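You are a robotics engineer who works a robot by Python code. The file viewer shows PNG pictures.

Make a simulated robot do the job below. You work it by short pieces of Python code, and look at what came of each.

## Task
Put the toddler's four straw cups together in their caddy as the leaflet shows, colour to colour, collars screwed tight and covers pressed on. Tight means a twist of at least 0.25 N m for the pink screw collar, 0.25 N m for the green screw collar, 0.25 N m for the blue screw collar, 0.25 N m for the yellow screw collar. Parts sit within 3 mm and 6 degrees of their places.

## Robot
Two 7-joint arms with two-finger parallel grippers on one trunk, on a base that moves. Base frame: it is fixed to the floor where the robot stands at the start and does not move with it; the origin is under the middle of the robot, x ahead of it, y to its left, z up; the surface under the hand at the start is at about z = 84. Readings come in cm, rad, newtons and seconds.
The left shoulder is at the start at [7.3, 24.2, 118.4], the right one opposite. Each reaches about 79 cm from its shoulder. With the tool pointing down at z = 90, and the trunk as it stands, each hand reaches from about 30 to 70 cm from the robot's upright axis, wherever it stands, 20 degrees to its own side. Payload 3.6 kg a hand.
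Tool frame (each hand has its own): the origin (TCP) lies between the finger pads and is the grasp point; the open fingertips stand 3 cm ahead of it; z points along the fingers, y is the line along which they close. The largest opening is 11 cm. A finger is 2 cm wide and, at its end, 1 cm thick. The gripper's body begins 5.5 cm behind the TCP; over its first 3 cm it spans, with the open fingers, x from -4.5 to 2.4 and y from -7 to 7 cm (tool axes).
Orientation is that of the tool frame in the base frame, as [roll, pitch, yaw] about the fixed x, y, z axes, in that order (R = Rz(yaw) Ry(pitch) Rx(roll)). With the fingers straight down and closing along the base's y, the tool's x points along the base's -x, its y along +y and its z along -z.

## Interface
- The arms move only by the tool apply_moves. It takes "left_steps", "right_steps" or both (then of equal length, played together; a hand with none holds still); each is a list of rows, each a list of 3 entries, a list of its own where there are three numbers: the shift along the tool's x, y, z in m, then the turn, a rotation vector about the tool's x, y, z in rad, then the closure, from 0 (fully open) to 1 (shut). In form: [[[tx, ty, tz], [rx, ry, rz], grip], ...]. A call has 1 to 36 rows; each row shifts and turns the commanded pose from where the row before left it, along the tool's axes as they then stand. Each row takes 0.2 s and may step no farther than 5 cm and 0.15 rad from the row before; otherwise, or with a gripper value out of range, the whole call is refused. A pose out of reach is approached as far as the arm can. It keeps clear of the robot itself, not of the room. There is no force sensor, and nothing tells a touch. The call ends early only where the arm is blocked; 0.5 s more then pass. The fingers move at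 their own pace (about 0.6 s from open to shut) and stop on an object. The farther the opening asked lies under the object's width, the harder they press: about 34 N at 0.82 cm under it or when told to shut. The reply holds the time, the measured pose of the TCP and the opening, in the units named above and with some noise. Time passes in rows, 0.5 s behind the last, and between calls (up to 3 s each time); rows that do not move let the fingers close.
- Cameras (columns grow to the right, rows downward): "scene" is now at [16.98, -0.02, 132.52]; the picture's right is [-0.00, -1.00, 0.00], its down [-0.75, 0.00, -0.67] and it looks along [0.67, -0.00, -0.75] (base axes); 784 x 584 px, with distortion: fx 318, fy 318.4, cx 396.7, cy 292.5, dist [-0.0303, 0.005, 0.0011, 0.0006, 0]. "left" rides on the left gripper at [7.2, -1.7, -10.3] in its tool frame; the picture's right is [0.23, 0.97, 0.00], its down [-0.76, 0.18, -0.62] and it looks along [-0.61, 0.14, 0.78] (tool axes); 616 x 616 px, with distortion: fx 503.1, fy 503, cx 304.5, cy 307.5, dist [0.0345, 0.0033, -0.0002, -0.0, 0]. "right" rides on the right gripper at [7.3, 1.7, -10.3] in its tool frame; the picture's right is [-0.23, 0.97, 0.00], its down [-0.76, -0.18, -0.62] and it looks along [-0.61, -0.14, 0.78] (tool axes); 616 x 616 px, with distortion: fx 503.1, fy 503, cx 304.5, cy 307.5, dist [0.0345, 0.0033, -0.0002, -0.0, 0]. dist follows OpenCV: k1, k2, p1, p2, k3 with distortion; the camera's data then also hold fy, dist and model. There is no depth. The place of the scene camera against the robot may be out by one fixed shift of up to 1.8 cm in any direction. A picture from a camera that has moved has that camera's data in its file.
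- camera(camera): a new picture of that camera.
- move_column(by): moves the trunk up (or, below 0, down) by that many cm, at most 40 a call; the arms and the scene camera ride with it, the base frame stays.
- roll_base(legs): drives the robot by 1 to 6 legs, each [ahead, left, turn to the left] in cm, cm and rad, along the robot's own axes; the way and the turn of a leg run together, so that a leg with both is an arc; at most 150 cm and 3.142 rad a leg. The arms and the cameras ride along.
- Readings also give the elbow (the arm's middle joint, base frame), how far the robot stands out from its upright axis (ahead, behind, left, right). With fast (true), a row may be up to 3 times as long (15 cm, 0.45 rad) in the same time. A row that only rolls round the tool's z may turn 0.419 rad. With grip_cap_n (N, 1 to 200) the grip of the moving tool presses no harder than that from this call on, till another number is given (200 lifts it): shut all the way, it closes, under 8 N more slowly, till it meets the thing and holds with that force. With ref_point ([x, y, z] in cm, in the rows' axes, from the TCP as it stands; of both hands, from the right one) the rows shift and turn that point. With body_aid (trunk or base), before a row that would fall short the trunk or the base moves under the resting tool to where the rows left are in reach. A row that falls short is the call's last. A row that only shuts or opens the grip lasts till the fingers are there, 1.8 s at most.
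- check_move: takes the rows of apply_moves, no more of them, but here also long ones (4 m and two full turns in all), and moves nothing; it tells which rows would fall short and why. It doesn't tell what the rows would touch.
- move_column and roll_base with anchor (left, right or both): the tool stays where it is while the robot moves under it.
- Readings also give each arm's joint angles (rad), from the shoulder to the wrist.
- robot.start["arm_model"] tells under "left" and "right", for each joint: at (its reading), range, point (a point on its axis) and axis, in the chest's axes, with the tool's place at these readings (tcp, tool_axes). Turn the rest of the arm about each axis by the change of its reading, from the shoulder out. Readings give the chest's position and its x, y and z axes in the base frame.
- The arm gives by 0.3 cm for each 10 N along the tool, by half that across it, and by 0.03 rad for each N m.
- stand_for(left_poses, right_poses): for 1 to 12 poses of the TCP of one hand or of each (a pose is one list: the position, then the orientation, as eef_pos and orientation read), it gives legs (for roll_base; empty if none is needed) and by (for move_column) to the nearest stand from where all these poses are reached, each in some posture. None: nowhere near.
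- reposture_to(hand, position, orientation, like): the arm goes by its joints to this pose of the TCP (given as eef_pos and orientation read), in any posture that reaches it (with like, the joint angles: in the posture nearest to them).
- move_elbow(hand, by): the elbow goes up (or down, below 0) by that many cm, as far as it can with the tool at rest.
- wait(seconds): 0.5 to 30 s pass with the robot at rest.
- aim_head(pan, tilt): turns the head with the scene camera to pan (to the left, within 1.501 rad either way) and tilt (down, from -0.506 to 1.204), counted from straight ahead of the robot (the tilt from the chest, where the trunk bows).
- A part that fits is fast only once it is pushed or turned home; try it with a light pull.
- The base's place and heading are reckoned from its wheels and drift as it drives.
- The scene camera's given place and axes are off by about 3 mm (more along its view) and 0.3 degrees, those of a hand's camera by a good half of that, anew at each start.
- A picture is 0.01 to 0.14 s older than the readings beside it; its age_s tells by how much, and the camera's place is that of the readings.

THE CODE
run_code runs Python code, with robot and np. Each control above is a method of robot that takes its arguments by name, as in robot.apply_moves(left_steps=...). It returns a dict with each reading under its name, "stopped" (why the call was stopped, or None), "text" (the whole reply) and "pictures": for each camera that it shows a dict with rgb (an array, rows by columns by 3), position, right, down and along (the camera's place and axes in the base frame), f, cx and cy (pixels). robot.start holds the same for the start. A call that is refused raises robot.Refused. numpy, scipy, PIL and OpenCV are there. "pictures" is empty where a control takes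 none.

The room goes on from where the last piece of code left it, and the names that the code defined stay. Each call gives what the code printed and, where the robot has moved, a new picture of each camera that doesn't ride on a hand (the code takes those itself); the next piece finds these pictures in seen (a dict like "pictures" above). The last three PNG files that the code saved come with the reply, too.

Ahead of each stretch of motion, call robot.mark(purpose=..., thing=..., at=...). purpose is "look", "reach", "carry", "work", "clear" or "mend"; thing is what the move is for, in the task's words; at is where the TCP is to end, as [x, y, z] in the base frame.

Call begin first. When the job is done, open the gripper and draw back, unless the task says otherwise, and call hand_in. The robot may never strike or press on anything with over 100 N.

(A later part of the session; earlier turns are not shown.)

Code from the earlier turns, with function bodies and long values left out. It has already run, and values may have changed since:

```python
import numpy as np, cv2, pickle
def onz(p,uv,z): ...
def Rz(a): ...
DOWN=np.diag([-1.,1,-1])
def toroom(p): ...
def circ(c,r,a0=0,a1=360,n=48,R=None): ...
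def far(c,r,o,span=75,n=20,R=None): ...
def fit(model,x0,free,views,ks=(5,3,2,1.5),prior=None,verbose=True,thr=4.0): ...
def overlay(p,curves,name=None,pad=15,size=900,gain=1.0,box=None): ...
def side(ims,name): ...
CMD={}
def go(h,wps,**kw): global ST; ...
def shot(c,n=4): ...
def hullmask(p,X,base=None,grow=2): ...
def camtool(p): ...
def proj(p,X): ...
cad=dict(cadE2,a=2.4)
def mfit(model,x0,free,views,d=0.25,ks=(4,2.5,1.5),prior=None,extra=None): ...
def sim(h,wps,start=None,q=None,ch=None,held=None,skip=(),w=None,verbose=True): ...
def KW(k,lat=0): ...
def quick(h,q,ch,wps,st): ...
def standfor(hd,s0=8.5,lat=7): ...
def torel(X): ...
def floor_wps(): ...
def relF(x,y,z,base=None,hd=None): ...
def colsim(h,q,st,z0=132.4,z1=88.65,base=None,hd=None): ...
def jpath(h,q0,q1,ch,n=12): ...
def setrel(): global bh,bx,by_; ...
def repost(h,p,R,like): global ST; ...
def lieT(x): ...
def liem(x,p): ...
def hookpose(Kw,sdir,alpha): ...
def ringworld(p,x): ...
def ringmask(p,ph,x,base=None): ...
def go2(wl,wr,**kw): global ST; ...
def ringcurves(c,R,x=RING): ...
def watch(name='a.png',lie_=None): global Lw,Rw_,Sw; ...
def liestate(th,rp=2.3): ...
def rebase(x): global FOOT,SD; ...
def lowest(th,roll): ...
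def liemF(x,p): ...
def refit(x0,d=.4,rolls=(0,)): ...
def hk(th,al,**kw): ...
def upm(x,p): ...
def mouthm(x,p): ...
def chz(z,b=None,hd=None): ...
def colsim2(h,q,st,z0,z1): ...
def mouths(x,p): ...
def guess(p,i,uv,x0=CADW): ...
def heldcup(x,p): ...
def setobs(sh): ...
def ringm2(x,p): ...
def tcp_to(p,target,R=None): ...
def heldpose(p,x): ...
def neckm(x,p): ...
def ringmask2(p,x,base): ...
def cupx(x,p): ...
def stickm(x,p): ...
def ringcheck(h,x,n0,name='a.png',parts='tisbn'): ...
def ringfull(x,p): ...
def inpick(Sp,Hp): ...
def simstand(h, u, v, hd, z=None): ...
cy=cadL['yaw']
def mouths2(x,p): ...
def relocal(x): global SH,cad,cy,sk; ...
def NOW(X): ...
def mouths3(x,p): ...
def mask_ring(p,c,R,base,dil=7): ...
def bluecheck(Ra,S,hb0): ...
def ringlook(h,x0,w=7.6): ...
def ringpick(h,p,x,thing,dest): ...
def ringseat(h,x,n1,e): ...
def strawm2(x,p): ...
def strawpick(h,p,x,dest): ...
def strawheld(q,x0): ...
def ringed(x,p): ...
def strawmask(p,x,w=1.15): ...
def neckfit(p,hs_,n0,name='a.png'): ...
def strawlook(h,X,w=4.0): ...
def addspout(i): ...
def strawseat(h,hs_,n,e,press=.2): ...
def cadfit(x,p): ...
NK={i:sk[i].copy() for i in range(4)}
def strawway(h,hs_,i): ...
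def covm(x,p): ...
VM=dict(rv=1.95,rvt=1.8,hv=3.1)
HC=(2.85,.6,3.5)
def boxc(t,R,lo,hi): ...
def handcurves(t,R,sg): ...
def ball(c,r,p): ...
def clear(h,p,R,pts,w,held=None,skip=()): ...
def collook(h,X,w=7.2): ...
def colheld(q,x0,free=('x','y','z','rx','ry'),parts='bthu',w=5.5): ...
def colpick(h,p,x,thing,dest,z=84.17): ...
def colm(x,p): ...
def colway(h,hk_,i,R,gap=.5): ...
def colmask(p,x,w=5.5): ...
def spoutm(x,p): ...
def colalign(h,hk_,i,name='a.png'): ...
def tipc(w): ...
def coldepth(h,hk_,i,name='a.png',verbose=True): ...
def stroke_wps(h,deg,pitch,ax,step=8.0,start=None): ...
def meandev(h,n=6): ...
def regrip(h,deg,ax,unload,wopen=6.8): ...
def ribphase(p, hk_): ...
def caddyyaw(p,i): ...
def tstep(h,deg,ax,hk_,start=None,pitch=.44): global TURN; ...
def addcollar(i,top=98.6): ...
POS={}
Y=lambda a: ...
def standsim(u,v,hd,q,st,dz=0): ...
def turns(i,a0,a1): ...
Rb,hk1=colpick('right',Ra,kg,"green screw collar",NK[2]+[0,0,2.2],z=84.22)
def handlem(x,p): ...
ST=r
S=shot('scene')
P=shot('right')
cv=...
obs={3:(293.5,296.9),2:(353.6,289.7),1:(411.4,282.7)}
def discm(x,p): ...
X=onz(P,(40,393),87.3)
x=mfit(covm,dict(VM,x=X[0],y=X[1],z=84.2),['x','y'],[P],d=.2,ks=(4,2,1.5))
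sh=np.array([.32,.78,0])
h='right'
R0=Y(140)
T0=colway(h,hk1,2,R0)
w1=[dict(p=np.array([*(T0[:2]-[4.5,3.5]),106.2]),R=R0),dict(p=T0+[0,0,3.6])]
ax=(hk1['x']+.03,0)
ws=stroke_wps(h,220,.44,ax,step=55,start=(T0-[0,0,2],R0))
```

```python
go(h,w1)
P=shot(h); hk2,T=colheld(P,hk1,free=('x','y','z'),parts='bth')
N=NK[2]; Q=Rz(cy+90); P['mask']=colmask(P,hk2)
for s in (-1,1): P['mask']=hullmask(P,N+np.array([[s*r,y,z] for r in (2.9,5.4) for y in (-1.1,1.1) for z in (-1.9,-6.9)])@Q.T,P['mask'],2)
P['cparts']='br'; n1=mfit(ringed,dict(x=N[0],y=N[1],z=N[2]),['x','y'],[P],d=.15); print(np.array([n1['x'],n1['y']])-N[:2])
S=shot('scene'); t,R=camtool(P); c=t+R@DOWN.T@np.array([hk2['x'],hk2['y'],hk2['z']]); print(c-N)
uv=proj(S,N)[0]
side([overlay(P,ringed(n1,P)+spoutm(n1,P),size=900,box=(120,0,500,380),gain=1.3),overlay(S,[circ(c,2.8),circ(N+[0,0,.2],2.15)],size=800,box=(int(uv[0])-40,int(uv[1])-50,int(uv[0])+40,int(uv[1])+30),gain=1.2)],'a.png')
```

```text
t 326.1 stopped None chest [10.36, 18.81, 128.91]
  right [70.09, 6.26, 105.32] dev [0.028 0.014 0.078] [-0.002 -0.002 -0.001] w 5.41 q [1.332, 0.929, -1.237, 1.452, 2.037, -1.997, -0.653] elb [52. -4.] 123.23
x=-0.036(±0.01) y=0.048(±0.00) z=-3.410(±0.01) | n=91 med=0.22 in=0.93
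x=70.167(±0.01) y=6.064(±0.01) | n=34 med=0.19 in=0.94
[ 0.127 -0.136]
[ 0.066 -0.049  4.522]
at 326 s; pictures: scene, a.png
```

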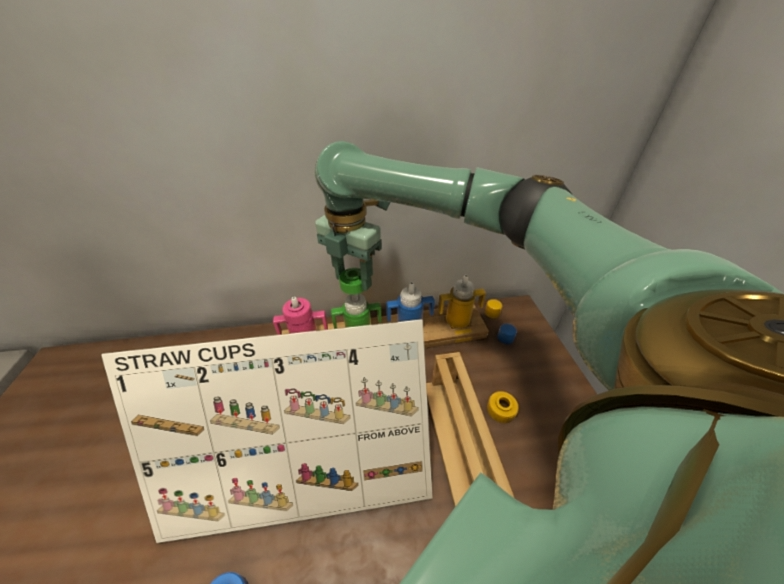

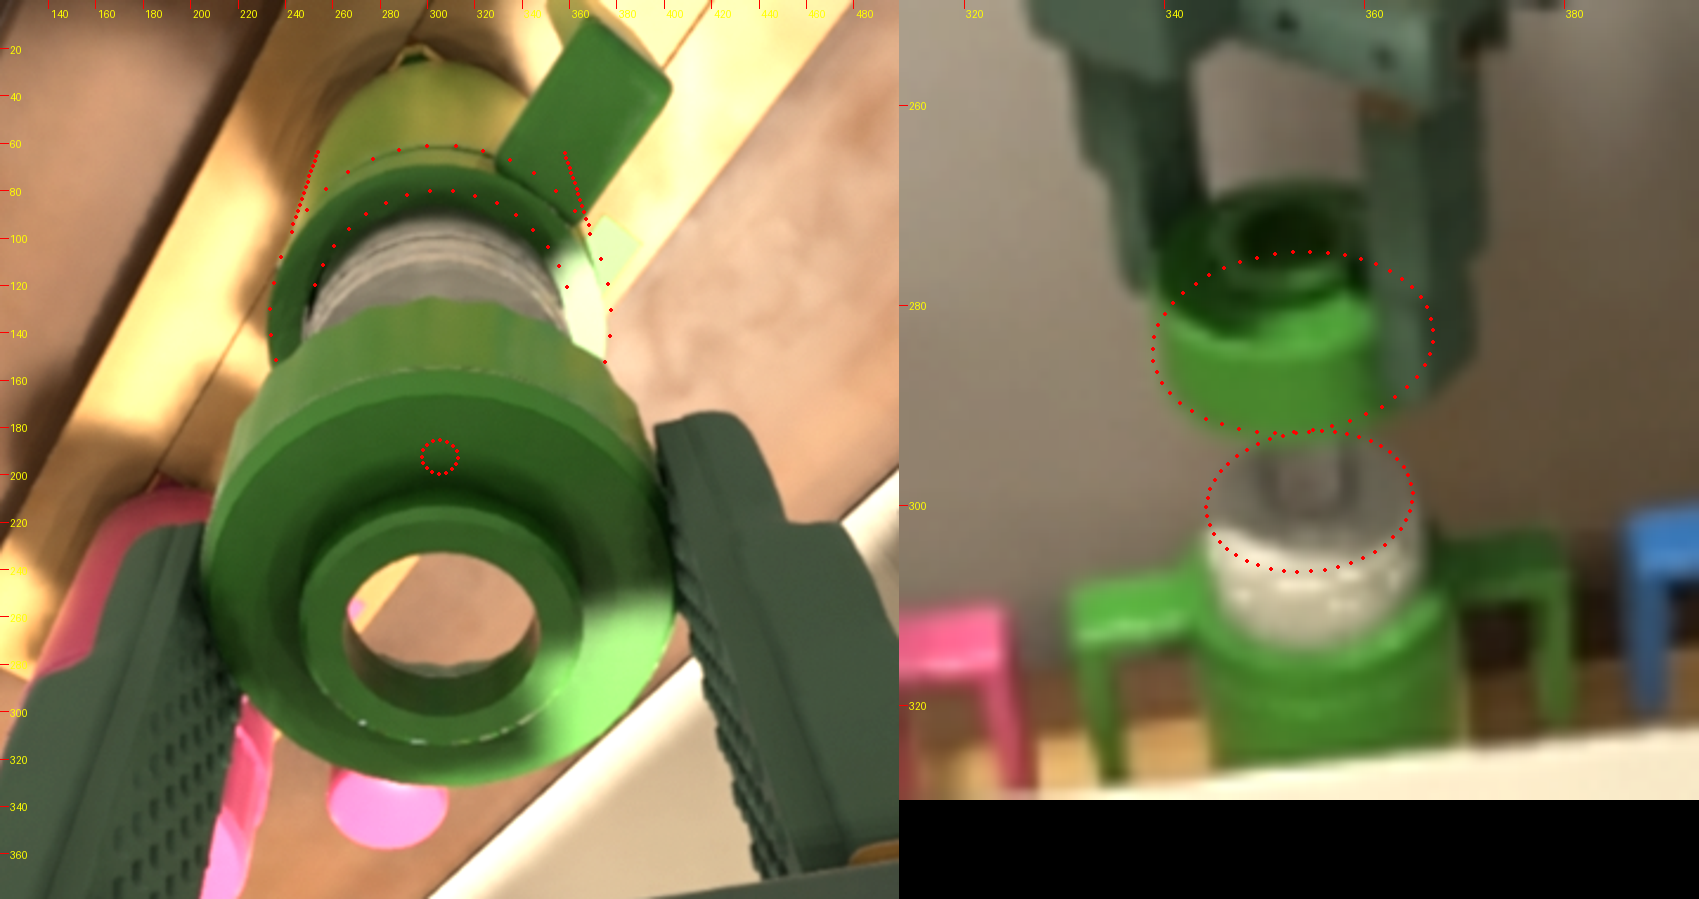

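```python
go(h,[dict(d=[-.08,.08,-3.7],n=4)])
P,hk2,n1,s1,c=colalign(h,hk2,2)
```

```text
t 328.1 stopped None chest [10.39, 18.86, 128.91]
  right [69.96, 6.2, 101.78] dev [-0.022 -0.126  0.238] [-0.004 -0.004 -0.001] w 5.41 q [1.253, 0.915, -1.229, 1.431, 1.944, -1.902, -0.71] elb [52. -4.] 122.02
x=-0.039(±0.01) y=0.046(±0.00) z=-3.398(±0.01) | n=89 med=0.30 in=0.91
x=70.079(±0.01) y=6.229(±0.01) | n=34 med=0.39 in=0.88
x=69.965(±0.01) y=6.275(±0.01) | n=16 med=0.07 in=1.00
x=70.081(±0.01) y=6.255(±0.02) z=97.401(±0.05) | n=43 med=0.41 in=0.86
 ring+body: disc top - collar bottom [ 0.121  0.156 -0.535] tool [ 0.05  -0.191 -0.535]
 spout: disc top - collar bottom [ 0.008  0.202 -0.535] tool [ 0.157 -0.13  -0.535]
 both: disc top - collar bottom [ 0.124  0.182 -0.664] tool [ 0.07  -0.209 -0.664]
at 328 s; pictures: scene, a.png
```

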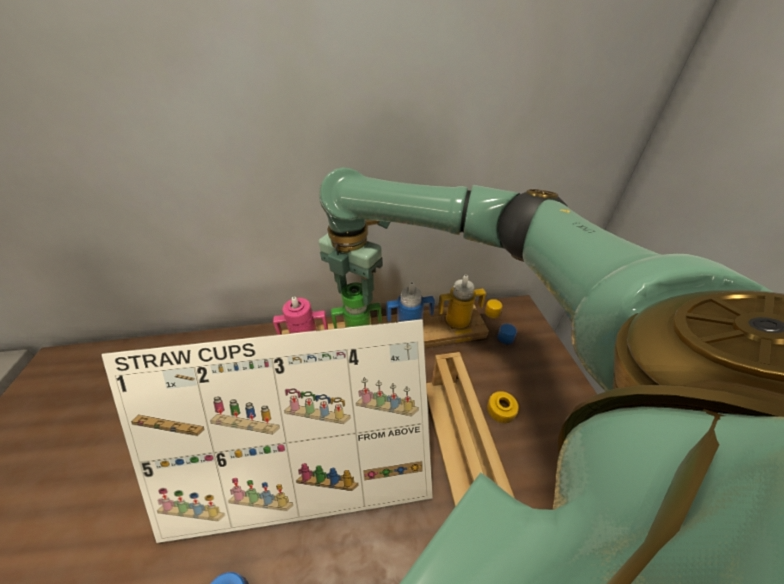

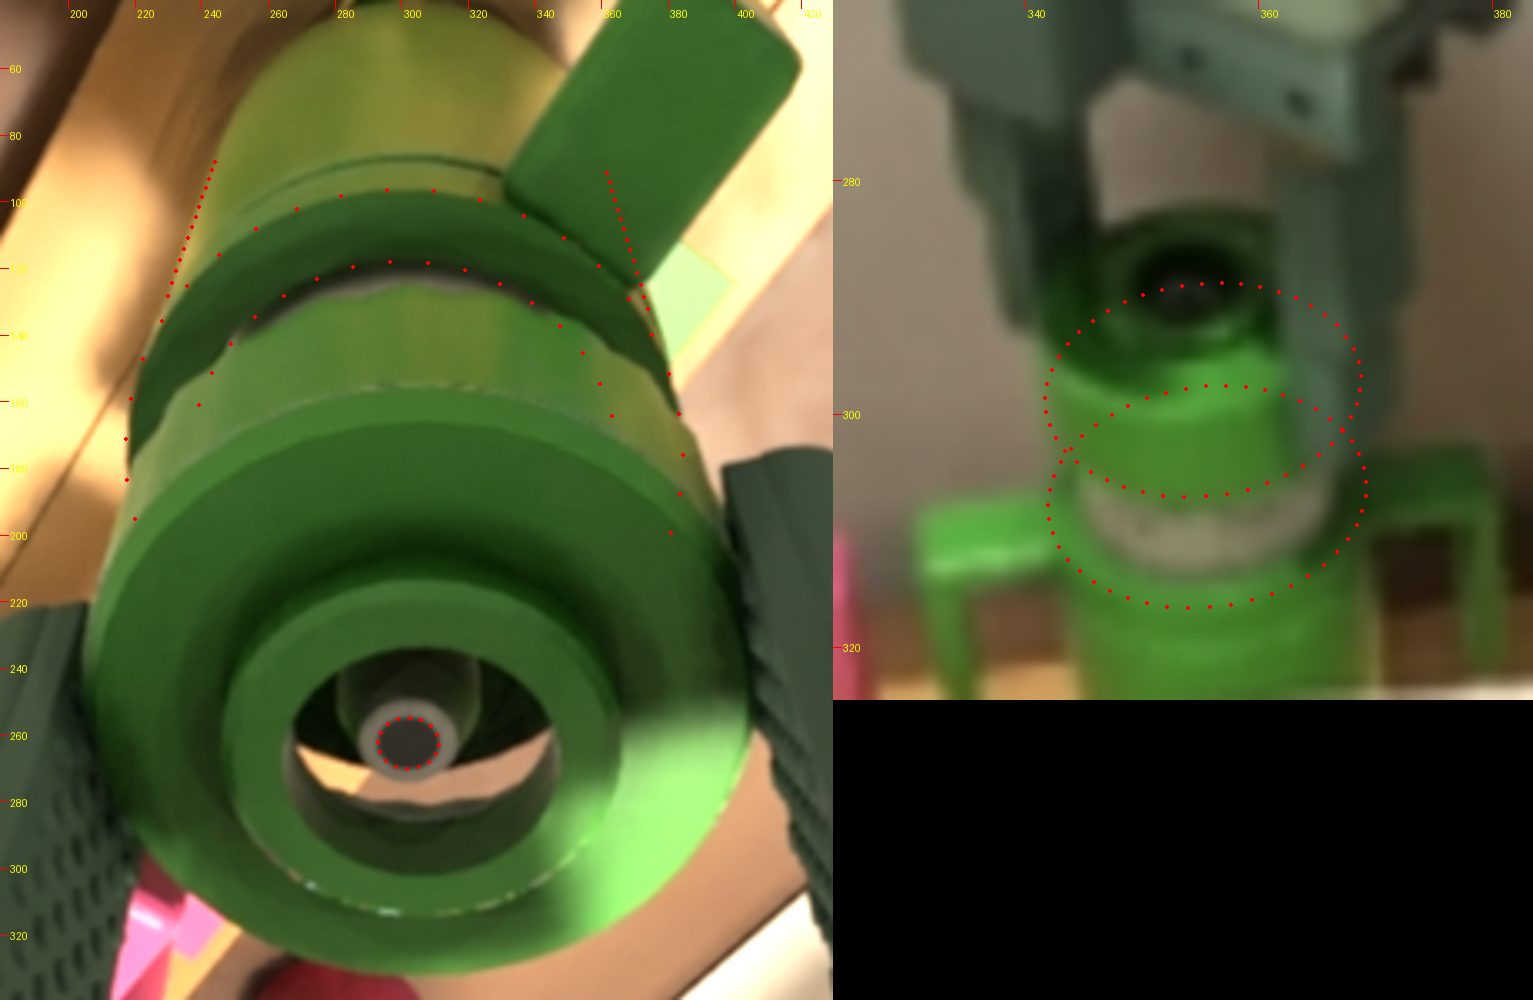

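```python
go(h,[dict(d=[.07,.18,-.3],n=1),dict(d=[0,0,-1.7],n=4)])
P,hk2=coldepth(h,hk2,2); print(meandev(h,3))
```

```text
t 329.5 stopped None chest [10.31, 18.85, 128.92]
  right [70.04, 6.38, 100.03] dev [-0.012 -0.126  0.488] [-0.002 -0.002 -0.001] w 5.41 q [1.218, 0.895, -1.225, 1.401, 1.902, -1.861, -0.744] elb [52. -4.] 120.92
x=-0.020(±0.01) y=0.044(±0.01) z=-3.441(±0.02) | n=56 med=0.30 in=0.93
 collar bottom is 1.44 below the disc top (if coaxial); sideways -0.00; by world height 1.15
(array([-0.058, -0.03 ,  0.476]), array([ 0.   , -0.001,  0.   ]), array([0., 0., 0.]))
at 330 s; pictures: scene, a.png
```

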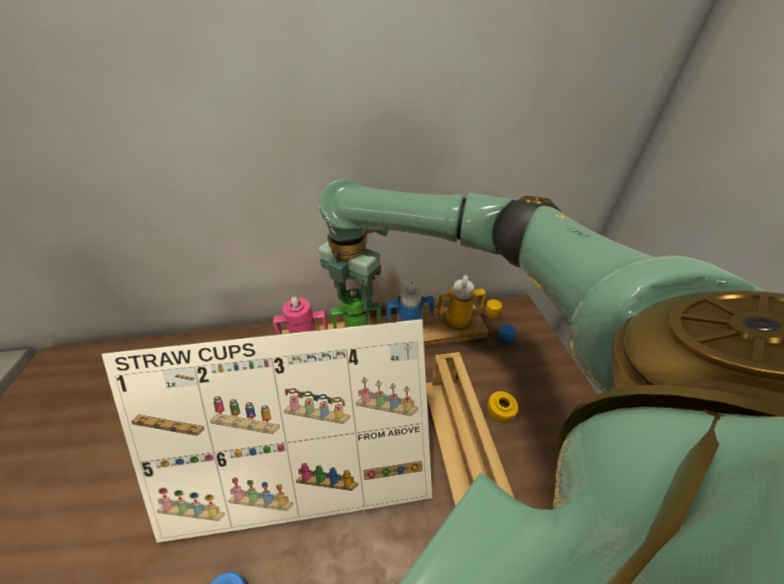

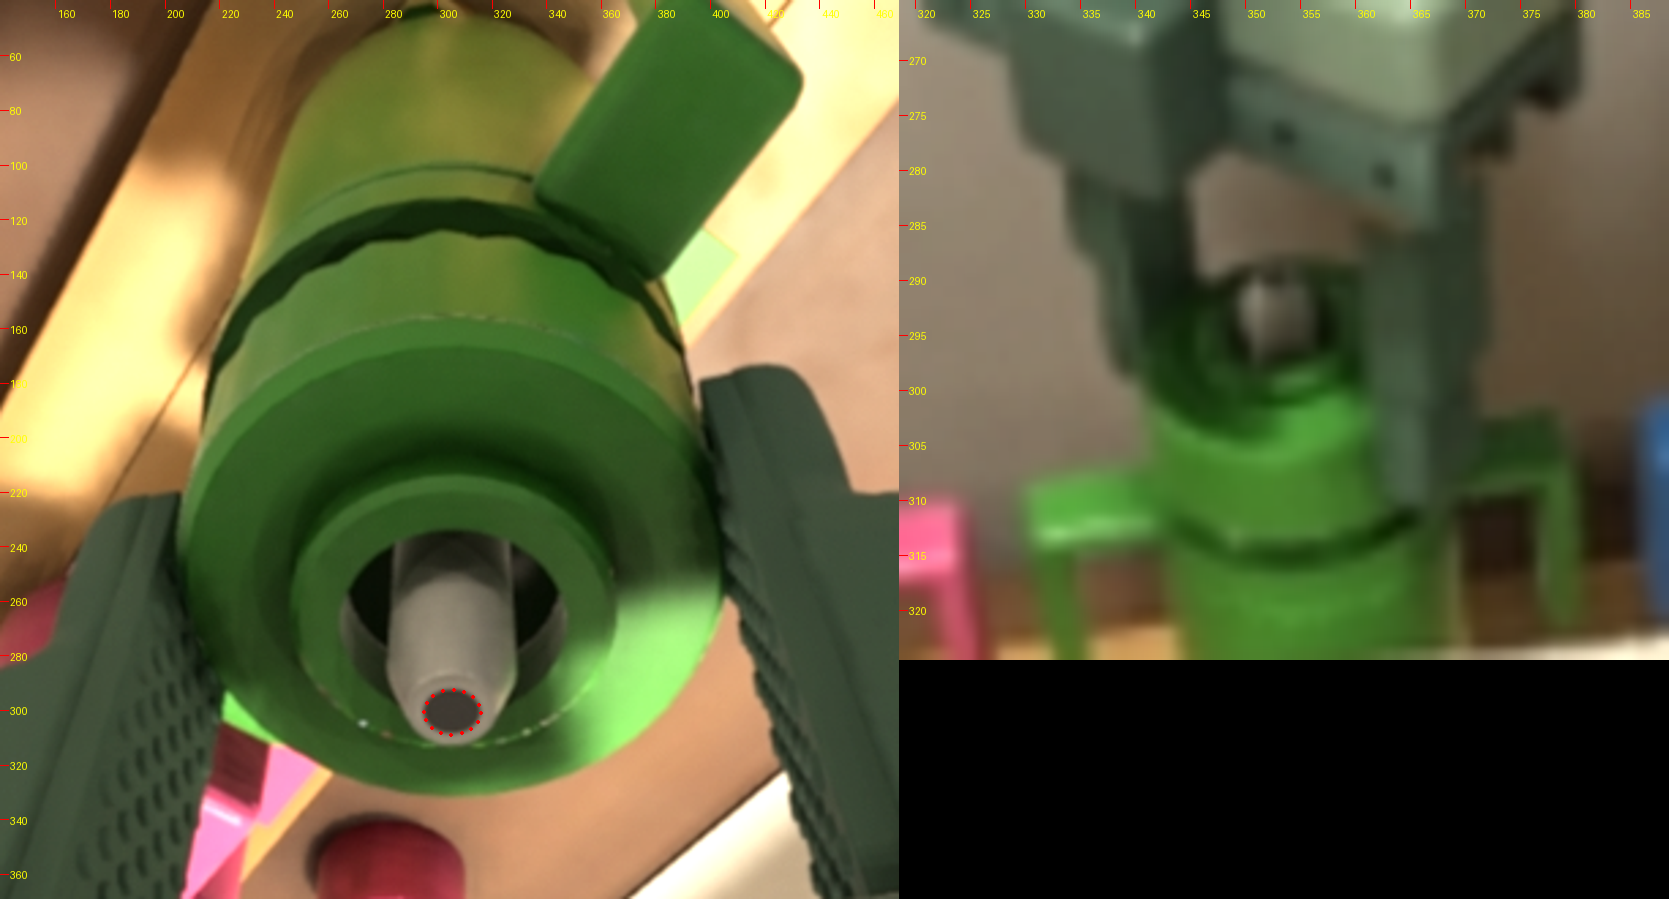

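```python
robot.mark(purpose="work",thing="green screw collar",at=[float(v) for v in CMD[h][0]])
ax=(hk2['x']+.03,0); TURN=0
print('ribs',ribphase(P,hk2))
P,lag=tstep(h,214,ax,hk2)
P,hk2=coldepth(h,hk2,2)
```

```text
ribs (3.99, 8.7)
t 335.4 stopped None chest [10.19, 18.73, 128.84]
  right [70.0, 6.47, 99.69] dev [-0.045 -0.055  0.41 ] [-0.001 -0.003  0.001] w 5.41 q [1.44, 0.918, -1.581, 1.4, 1.974, -1.653, 2.925] elb [52. -3.] 124.44
  turn 214: lag 0.0011 0.0020 dz 0.41 0.30 ribs (5.84, 9.3)
x=-0.061(±0.01) y=0.050(±0.01) z=-3.364(±0.01) | n=55 med=0.16 in=0.82
 collar bottom is 1.58 below the disc top (if coaxial); sideways 0.03; by world height 1.52
at 335 s; pictures: scene, a.png
```

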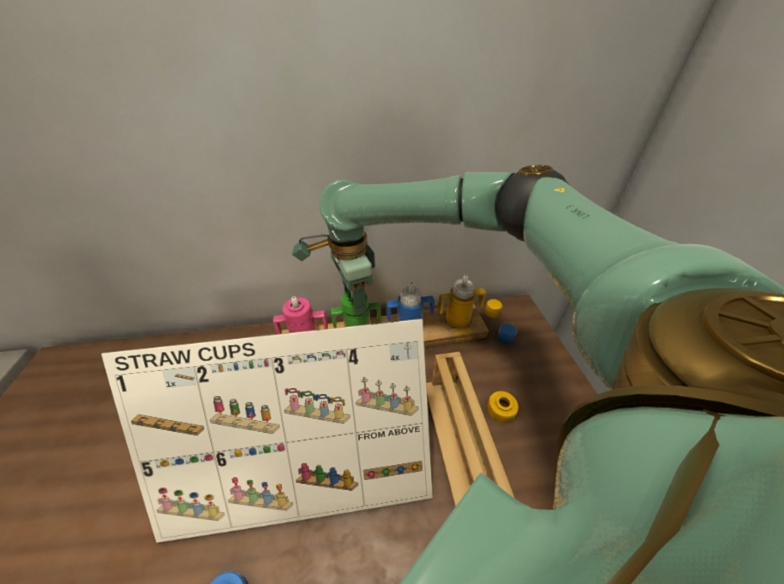

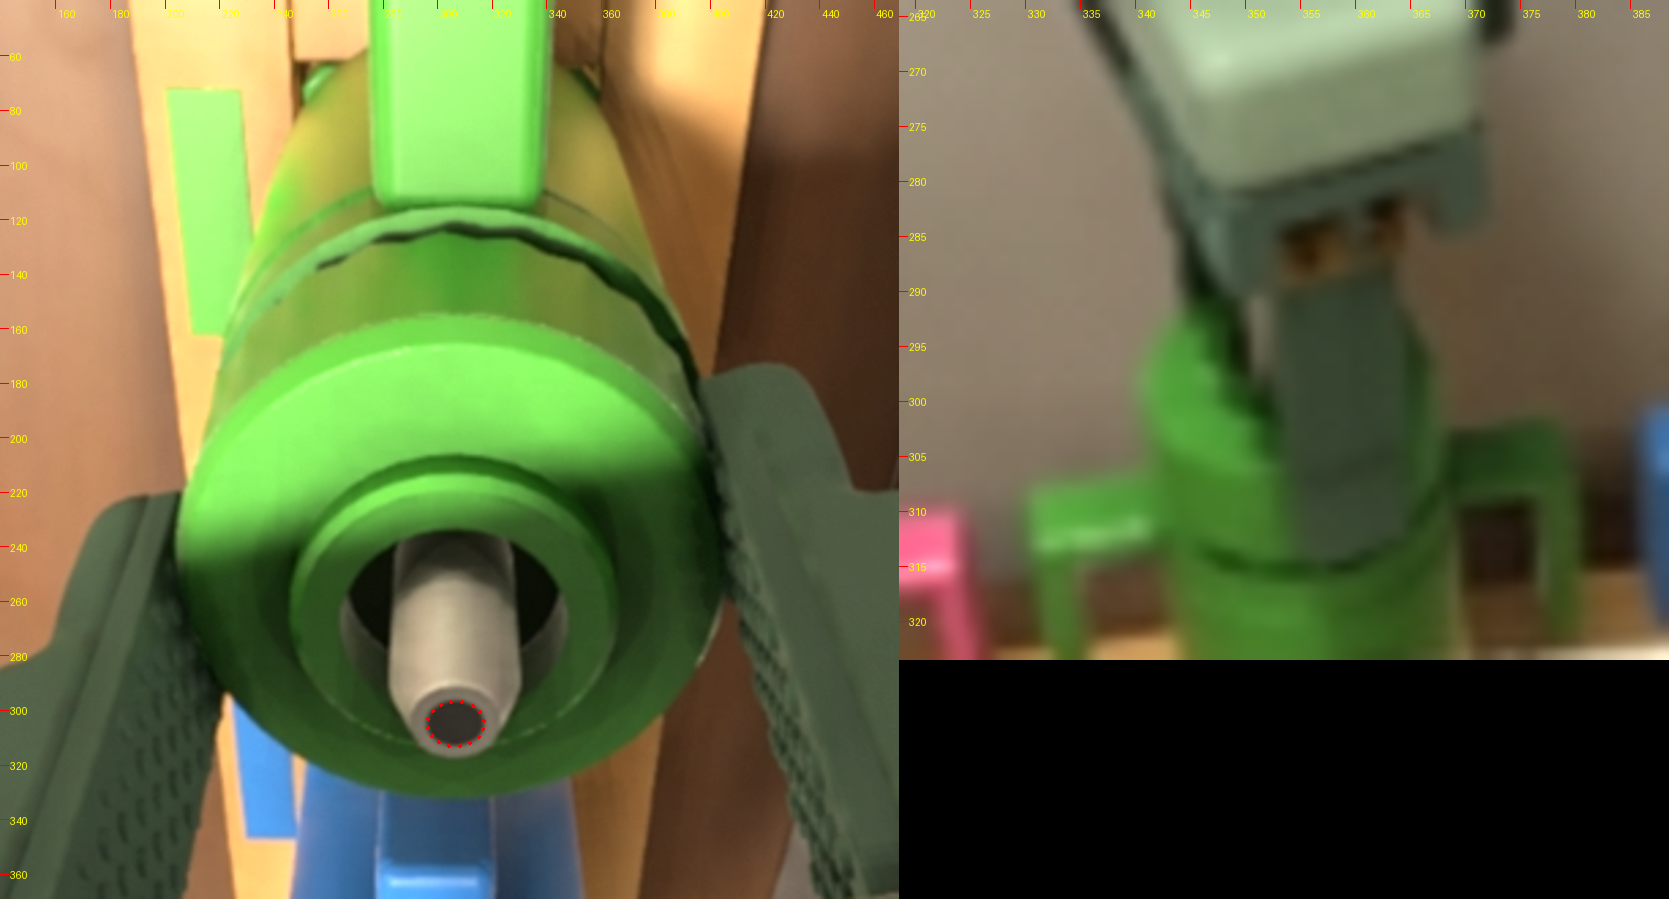

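```python
go(h,regrip(h,210,ax,0.25)); go(h,[dict(g=1,g0=1,n=1)],grip_cap_n=11)
P,hk2=coldepth(h,hk2,2,'b.png'); print('ribs',ribphase(P,hk2))
p_,R_=CMD[h]; ax=(hk2['x']+.03,0)
P,lag=tstep(h,210,ax,hk2,start=(p_-[0,0,.15],R_))
P,hk2=coldepth(h,hk2,2)
```

```text
t 338.8 stopped None chest [10.23, 18.73, 129.17]
  right [70.05, 6.32, 99.8] dev [ 0.004 -0.195  0.27 ] [-0.003 -0.005  0.001] w 6.76 q [1.196, 0.89, -1.204, 1.398, 1.883, -1.859, -0.677] elb [52. -3.] 120.71
t 340.2 stopped None chest [10.24, 18.74, 129.17]
  right [70.01, 6.37, 99.76] dev [-0.036 -0.145  0.23 ] [-0.004 -0.003 -0.001] w 5.39 q [1.197, 0.888, -1.208, 1.396, 1.885, -1.862, -0.674] elb [52. -4.] 120.54
x=-0.139(±0.01) y=0.055(±0.01) z=-3.410(±0.02) | n=56 med=0.30 in=0.88
 collar bottom is 1.64 below the disc top (if coaxial); sideways 0.01; by world height 1.54
ribs (4.2, 8.1)
t 346.0 stopped None chest [10.15, 18.93, 128.93]
  right [70.09, 6.31, 99.55] dev [-0.025 -0.005  0.427] [-0.004  0.003 -0.008] w 5.39 q [1.422, 0.916, -1.56, 1.391, 1.97, -1.663, 2.929] elb [53. -3.] 123.98
  turn 424: lag -0.0079 -0.0063 dz 0.43 0.36 ribs (-7.04, 6.3)
x=-0.143(±0.01) y=0.049(±0.01) z=-3.398(±0.01) | n=55 med=0.19 in=0.85
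 collar bottom is 1.82 below the disc top (if coaxial); sideways 0.01; by world height 1.64
at 346 s; pictures: scene, b.png, a.png
```

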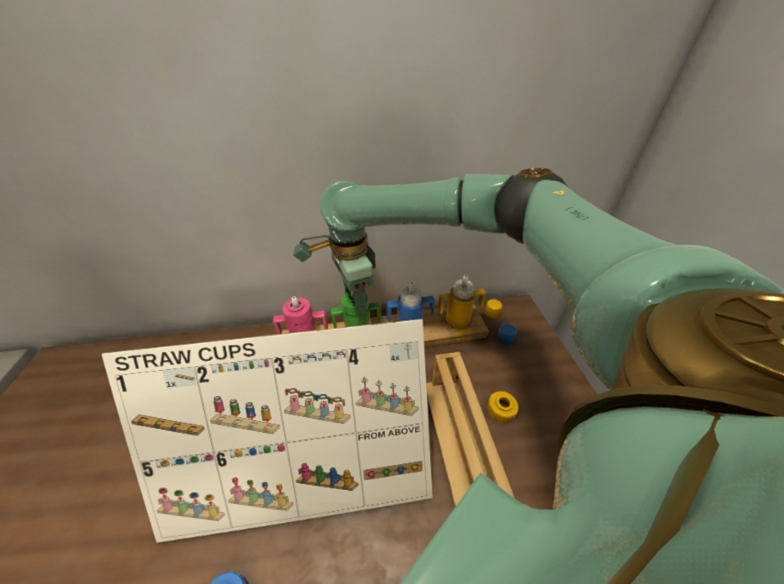

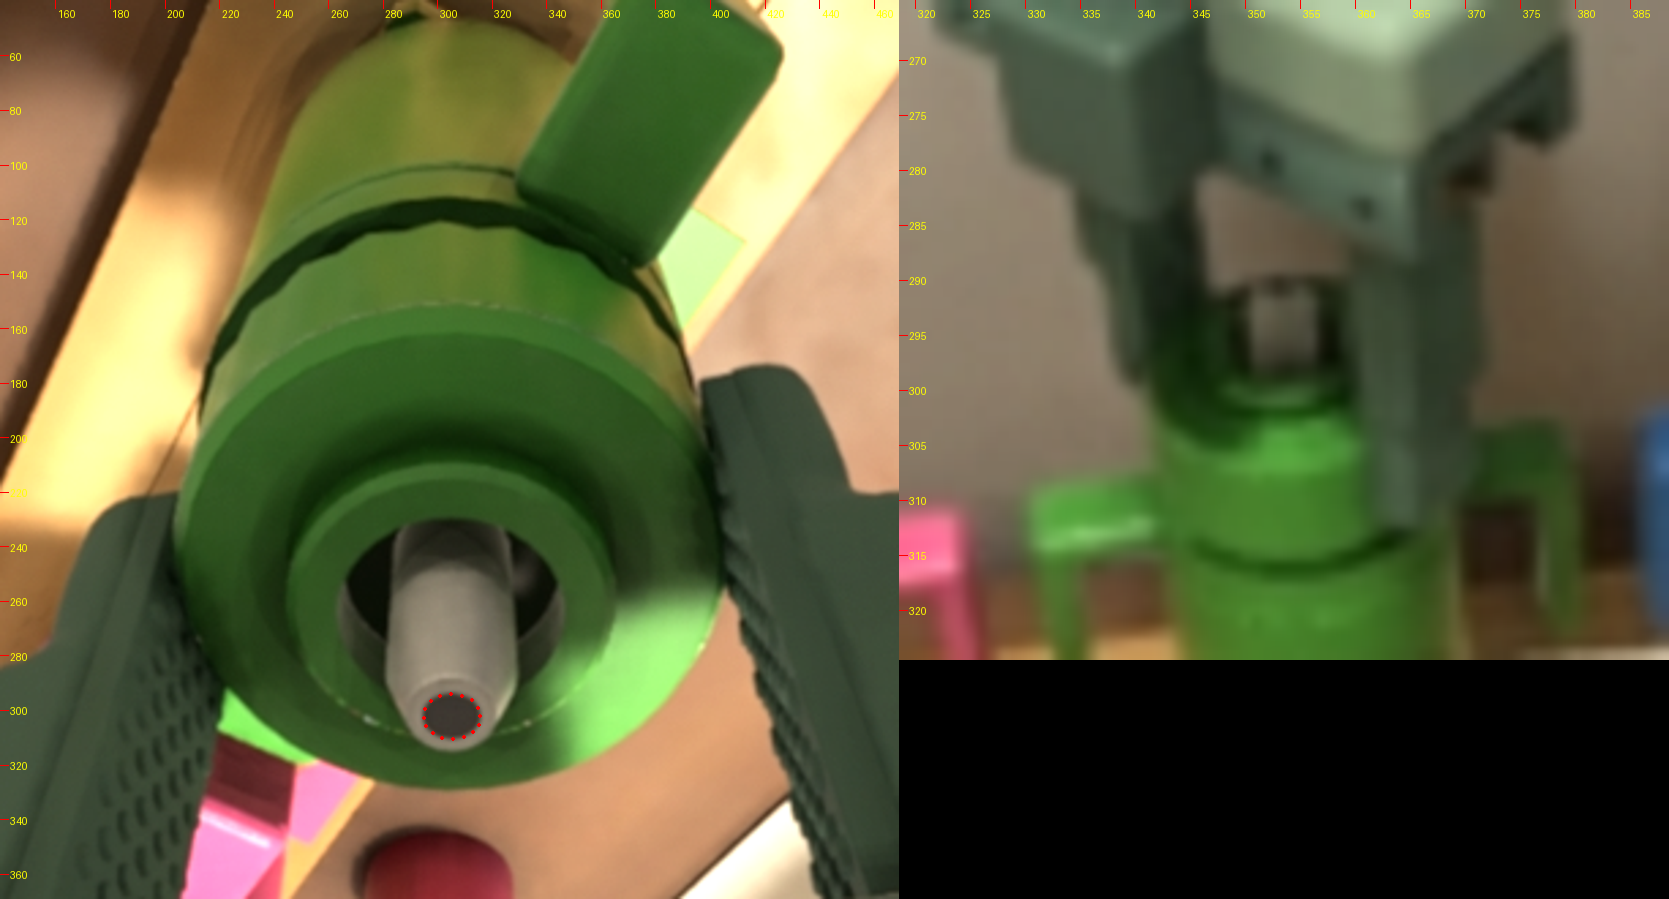

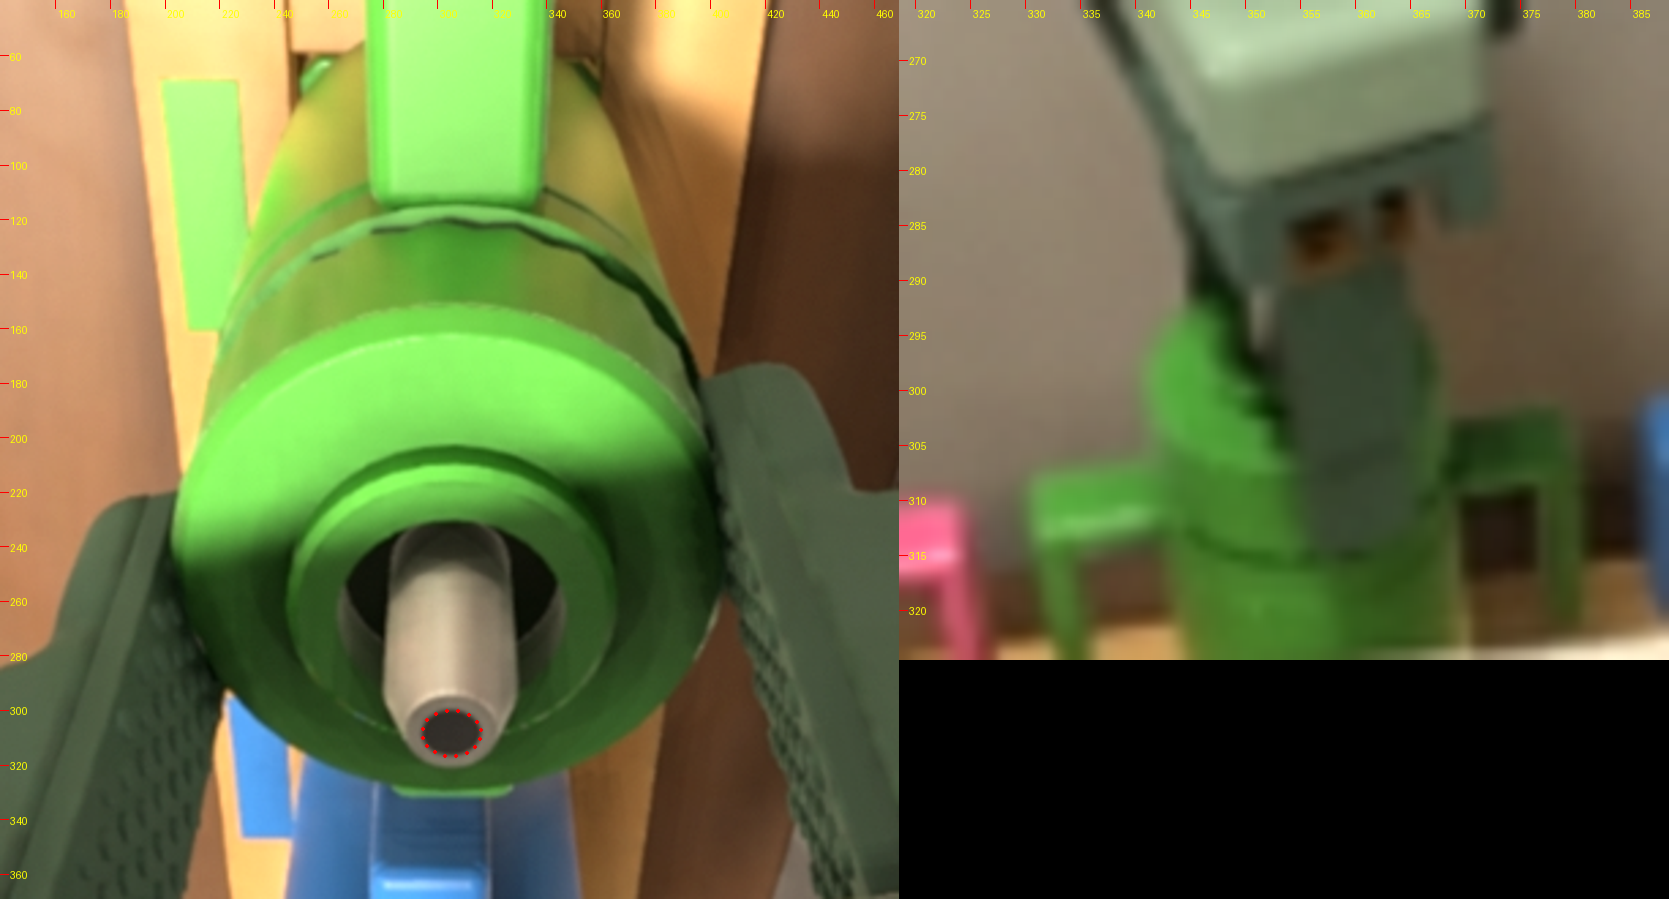

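```python
go(h,regrip(h,165,ax,0.25)); go(h,[dict(g=1,g0=1,n=1)],grip_cap_n=11)
P,hk2=coldepth(h,hk2,2,'b.png'); print('ribs',ribphase(P,hk2),meandev(h,2)[1])
p_,R_=CMD[h]; ax=(hk2['x']+.03,0)
P,lag=tstep(h,104,ax,hk2,start=(p_-[0,0,.1],R_))
P,hk2=coldepth(h,hk2,2)
```

```text
t 349.0 stopped None chest [10.35, 18.84, 128.93]
  right [70.08, 6.39, 99.42] dev [-0.027 -0.034  0.047] [ 0.     0.001 -0.003] w 6.78 q [1.246, 0.902, -1.283, 1.4, 1.906, -1.813, 0.099] elb [52. -3.] 121.27
t 350.1 stopped None chest [10.35, 18.82, 128.93]
  right [70.26, 6.5, 99.49] dev [0.153 0.076 0.117] [-0.001  0.001 -0.003] w 5.54 q [1.248, 0.899, -1.283, 1.393, 1.909, -1.817, 0.096] elb [52. -3.] 121.09
x=-0.122(±0.01) y=0.043(±0.01) z=-3.442(±0.02) | n=53 med=0.29 in=0.91
 collar bottom is 1.90 below the disc top (if coaxial); sideways 0.02; by world height 1.61
ribs (3.47, 6.1) [-0.001  0.002 -0.005]
t 353.2 stopped None chest [10.26, 18.83, 129.01]
  right [70.29, 6.16, 99.45] dev [ 0.117 -0.135  0.304] [-0.002  0.001 -0.008] w 5.54 q [1.36, 0.915, -1.47, 1.389, 1.943, -1.705, 1.874] elb [52. -3.] 123.13
  turn 528: lag -0.0075 -0.0065 dz 0.30 0.25 ribs (4.28, 3.6)
x=-0.124(±0.01) y=0.049(±0.01) z=-3.445(±0.02) | n=54 med=0.31 in=0.91
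 collar bottom is 2.01 below the disc top (if coaxial); sideways 0.03; by world height 1.78
at 353 s; pictures: scene, b.png, a.png
```

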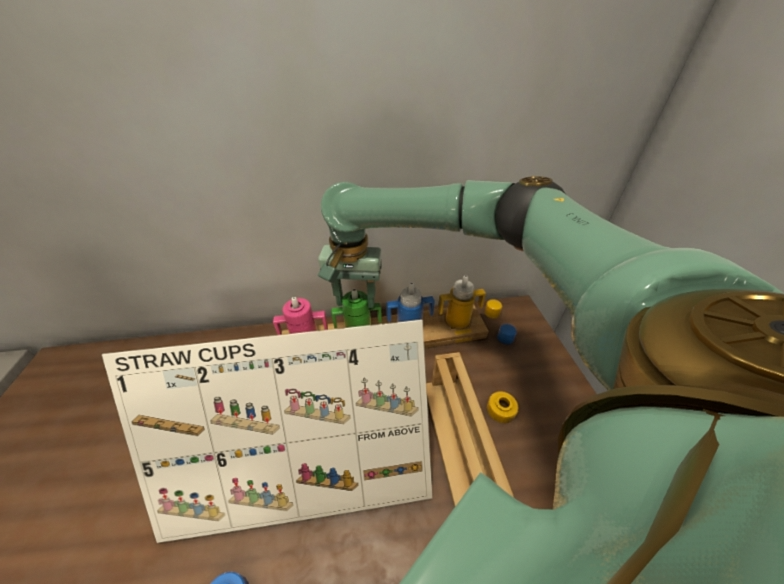

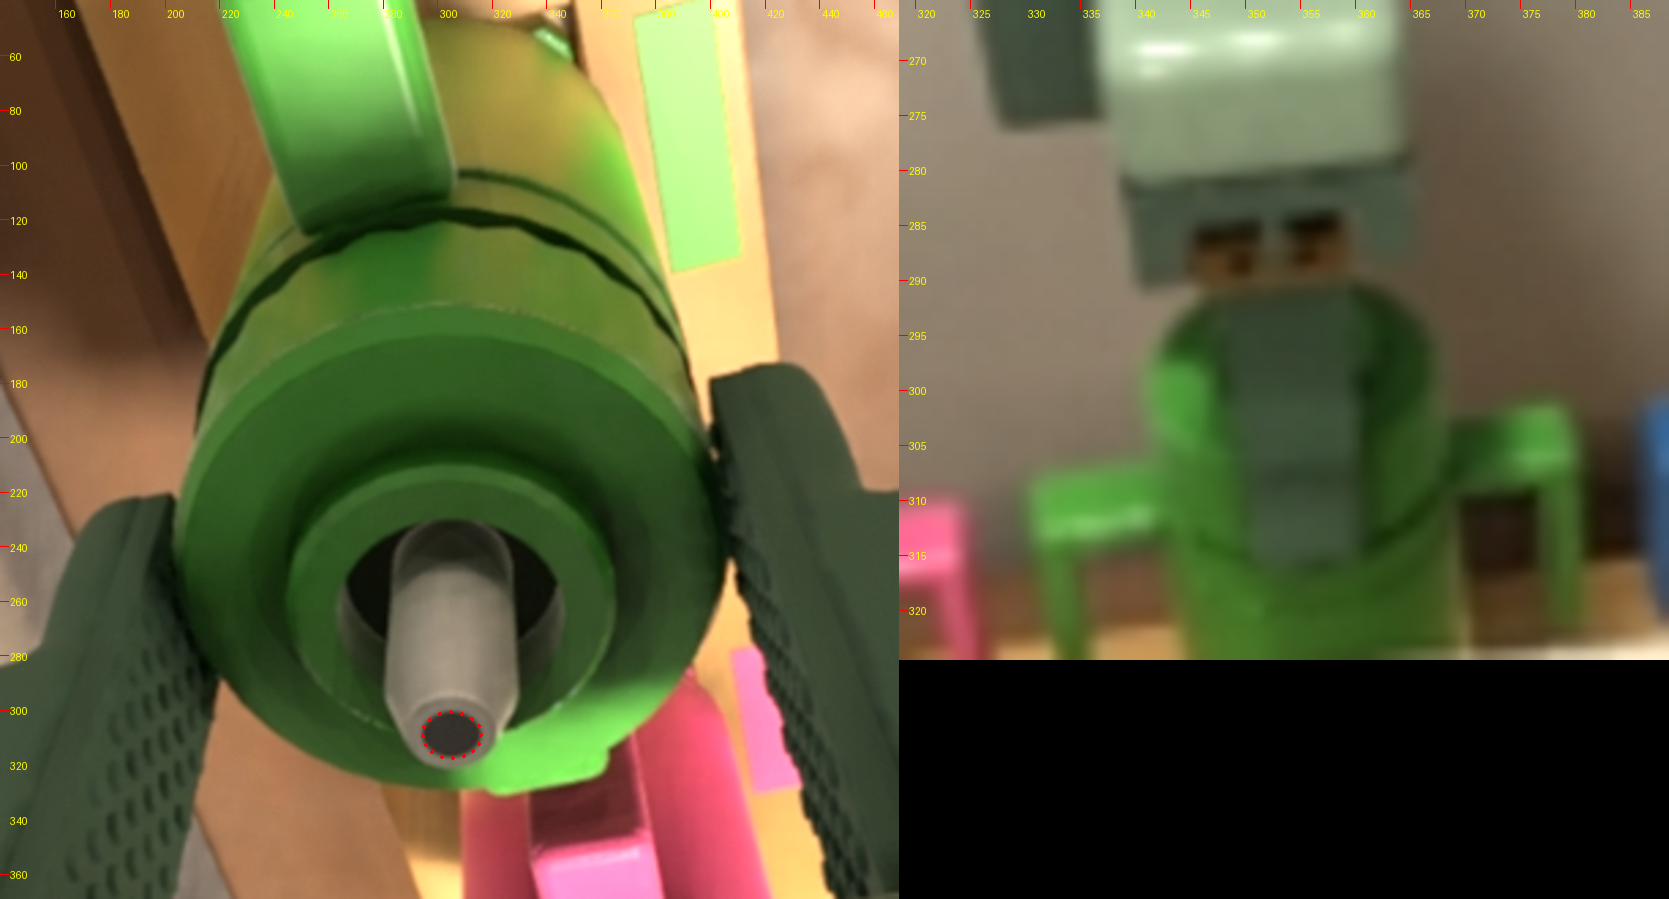

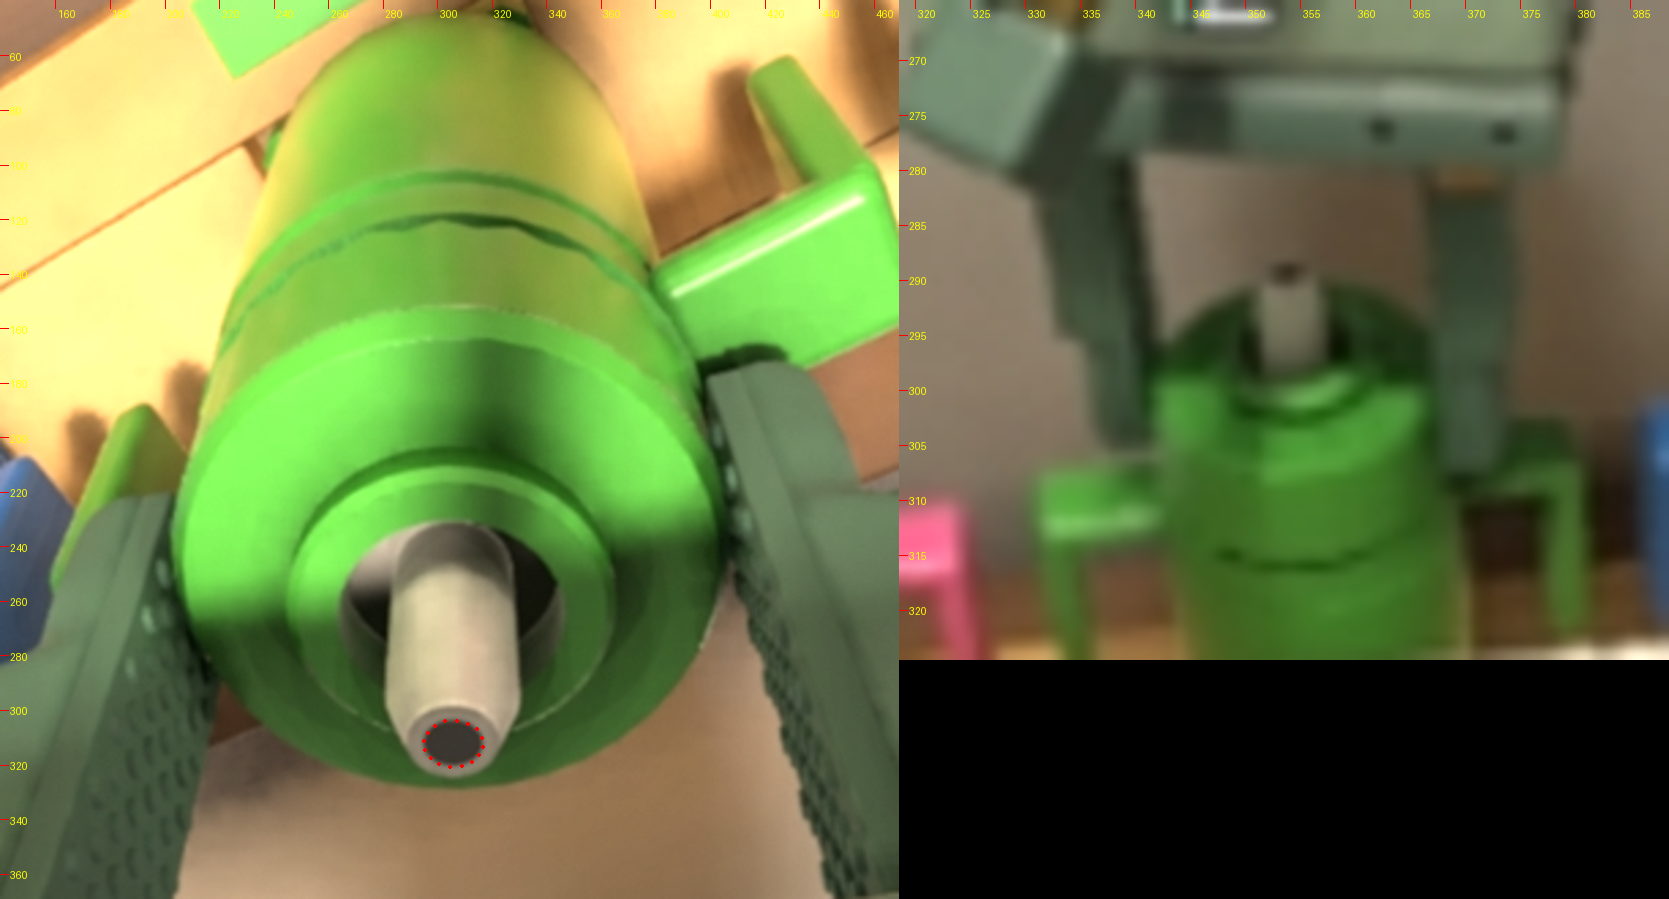

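```python
base=lag; Pa=P
P,lag=tstep(h,18,ax,hk2); print('torque',(lag-base)/.03)
if (lag-base)/.03<.35:
    P,lag=tstep(h,7,ax,hk2); print('torque',(lag-base)/.03)
P,hk3=coldepth(h,hk2,2)
```

```text
t 354.1 stopped None chest [10.23, 18.86, 129.01]
  right [69.97, 6.25, 99.36] dev [-0.187 -0.021  0.236] [-0.006  0.    -0.003] w 5.54 q [1.375, 0.916, -1.497, 1.393, 1.946, -1.691, 2.187] elb [53. -4.] 123.52
  turn 546: lag -0.0034 -0.0042 dz 0.24 0.17 ribs (7.33, 2.0)
torque 0.10642941717217669
t 354.6 stopped None chest [10.28, 18.85, 129.01]
  right [70.23, 6.17, 99.46] dev [ 0.082 -0.093  0.344] [-0.007  0.004 -0.   ] w 5.54 q [1.384, 0.911, -1.508, 1.384, 1.955, -1.691, 2.3] elb [53. -4.] 123.56
  turn 553: lag -0.0002 0.0001 dz 0.34 0.26 ribs (-4.41, 0.5)
torque 0.23082573078555663
x=-0.276(±0.01) y=0.057(±0.01) z=-3.340(±0.02) | n=49 med=0.31 in=0.80
 collar bottom is 1.93 below the disc top (if coaxial); sideways 0.04; by world height 1.70
at 355 s; pictures: scene, a.png
```

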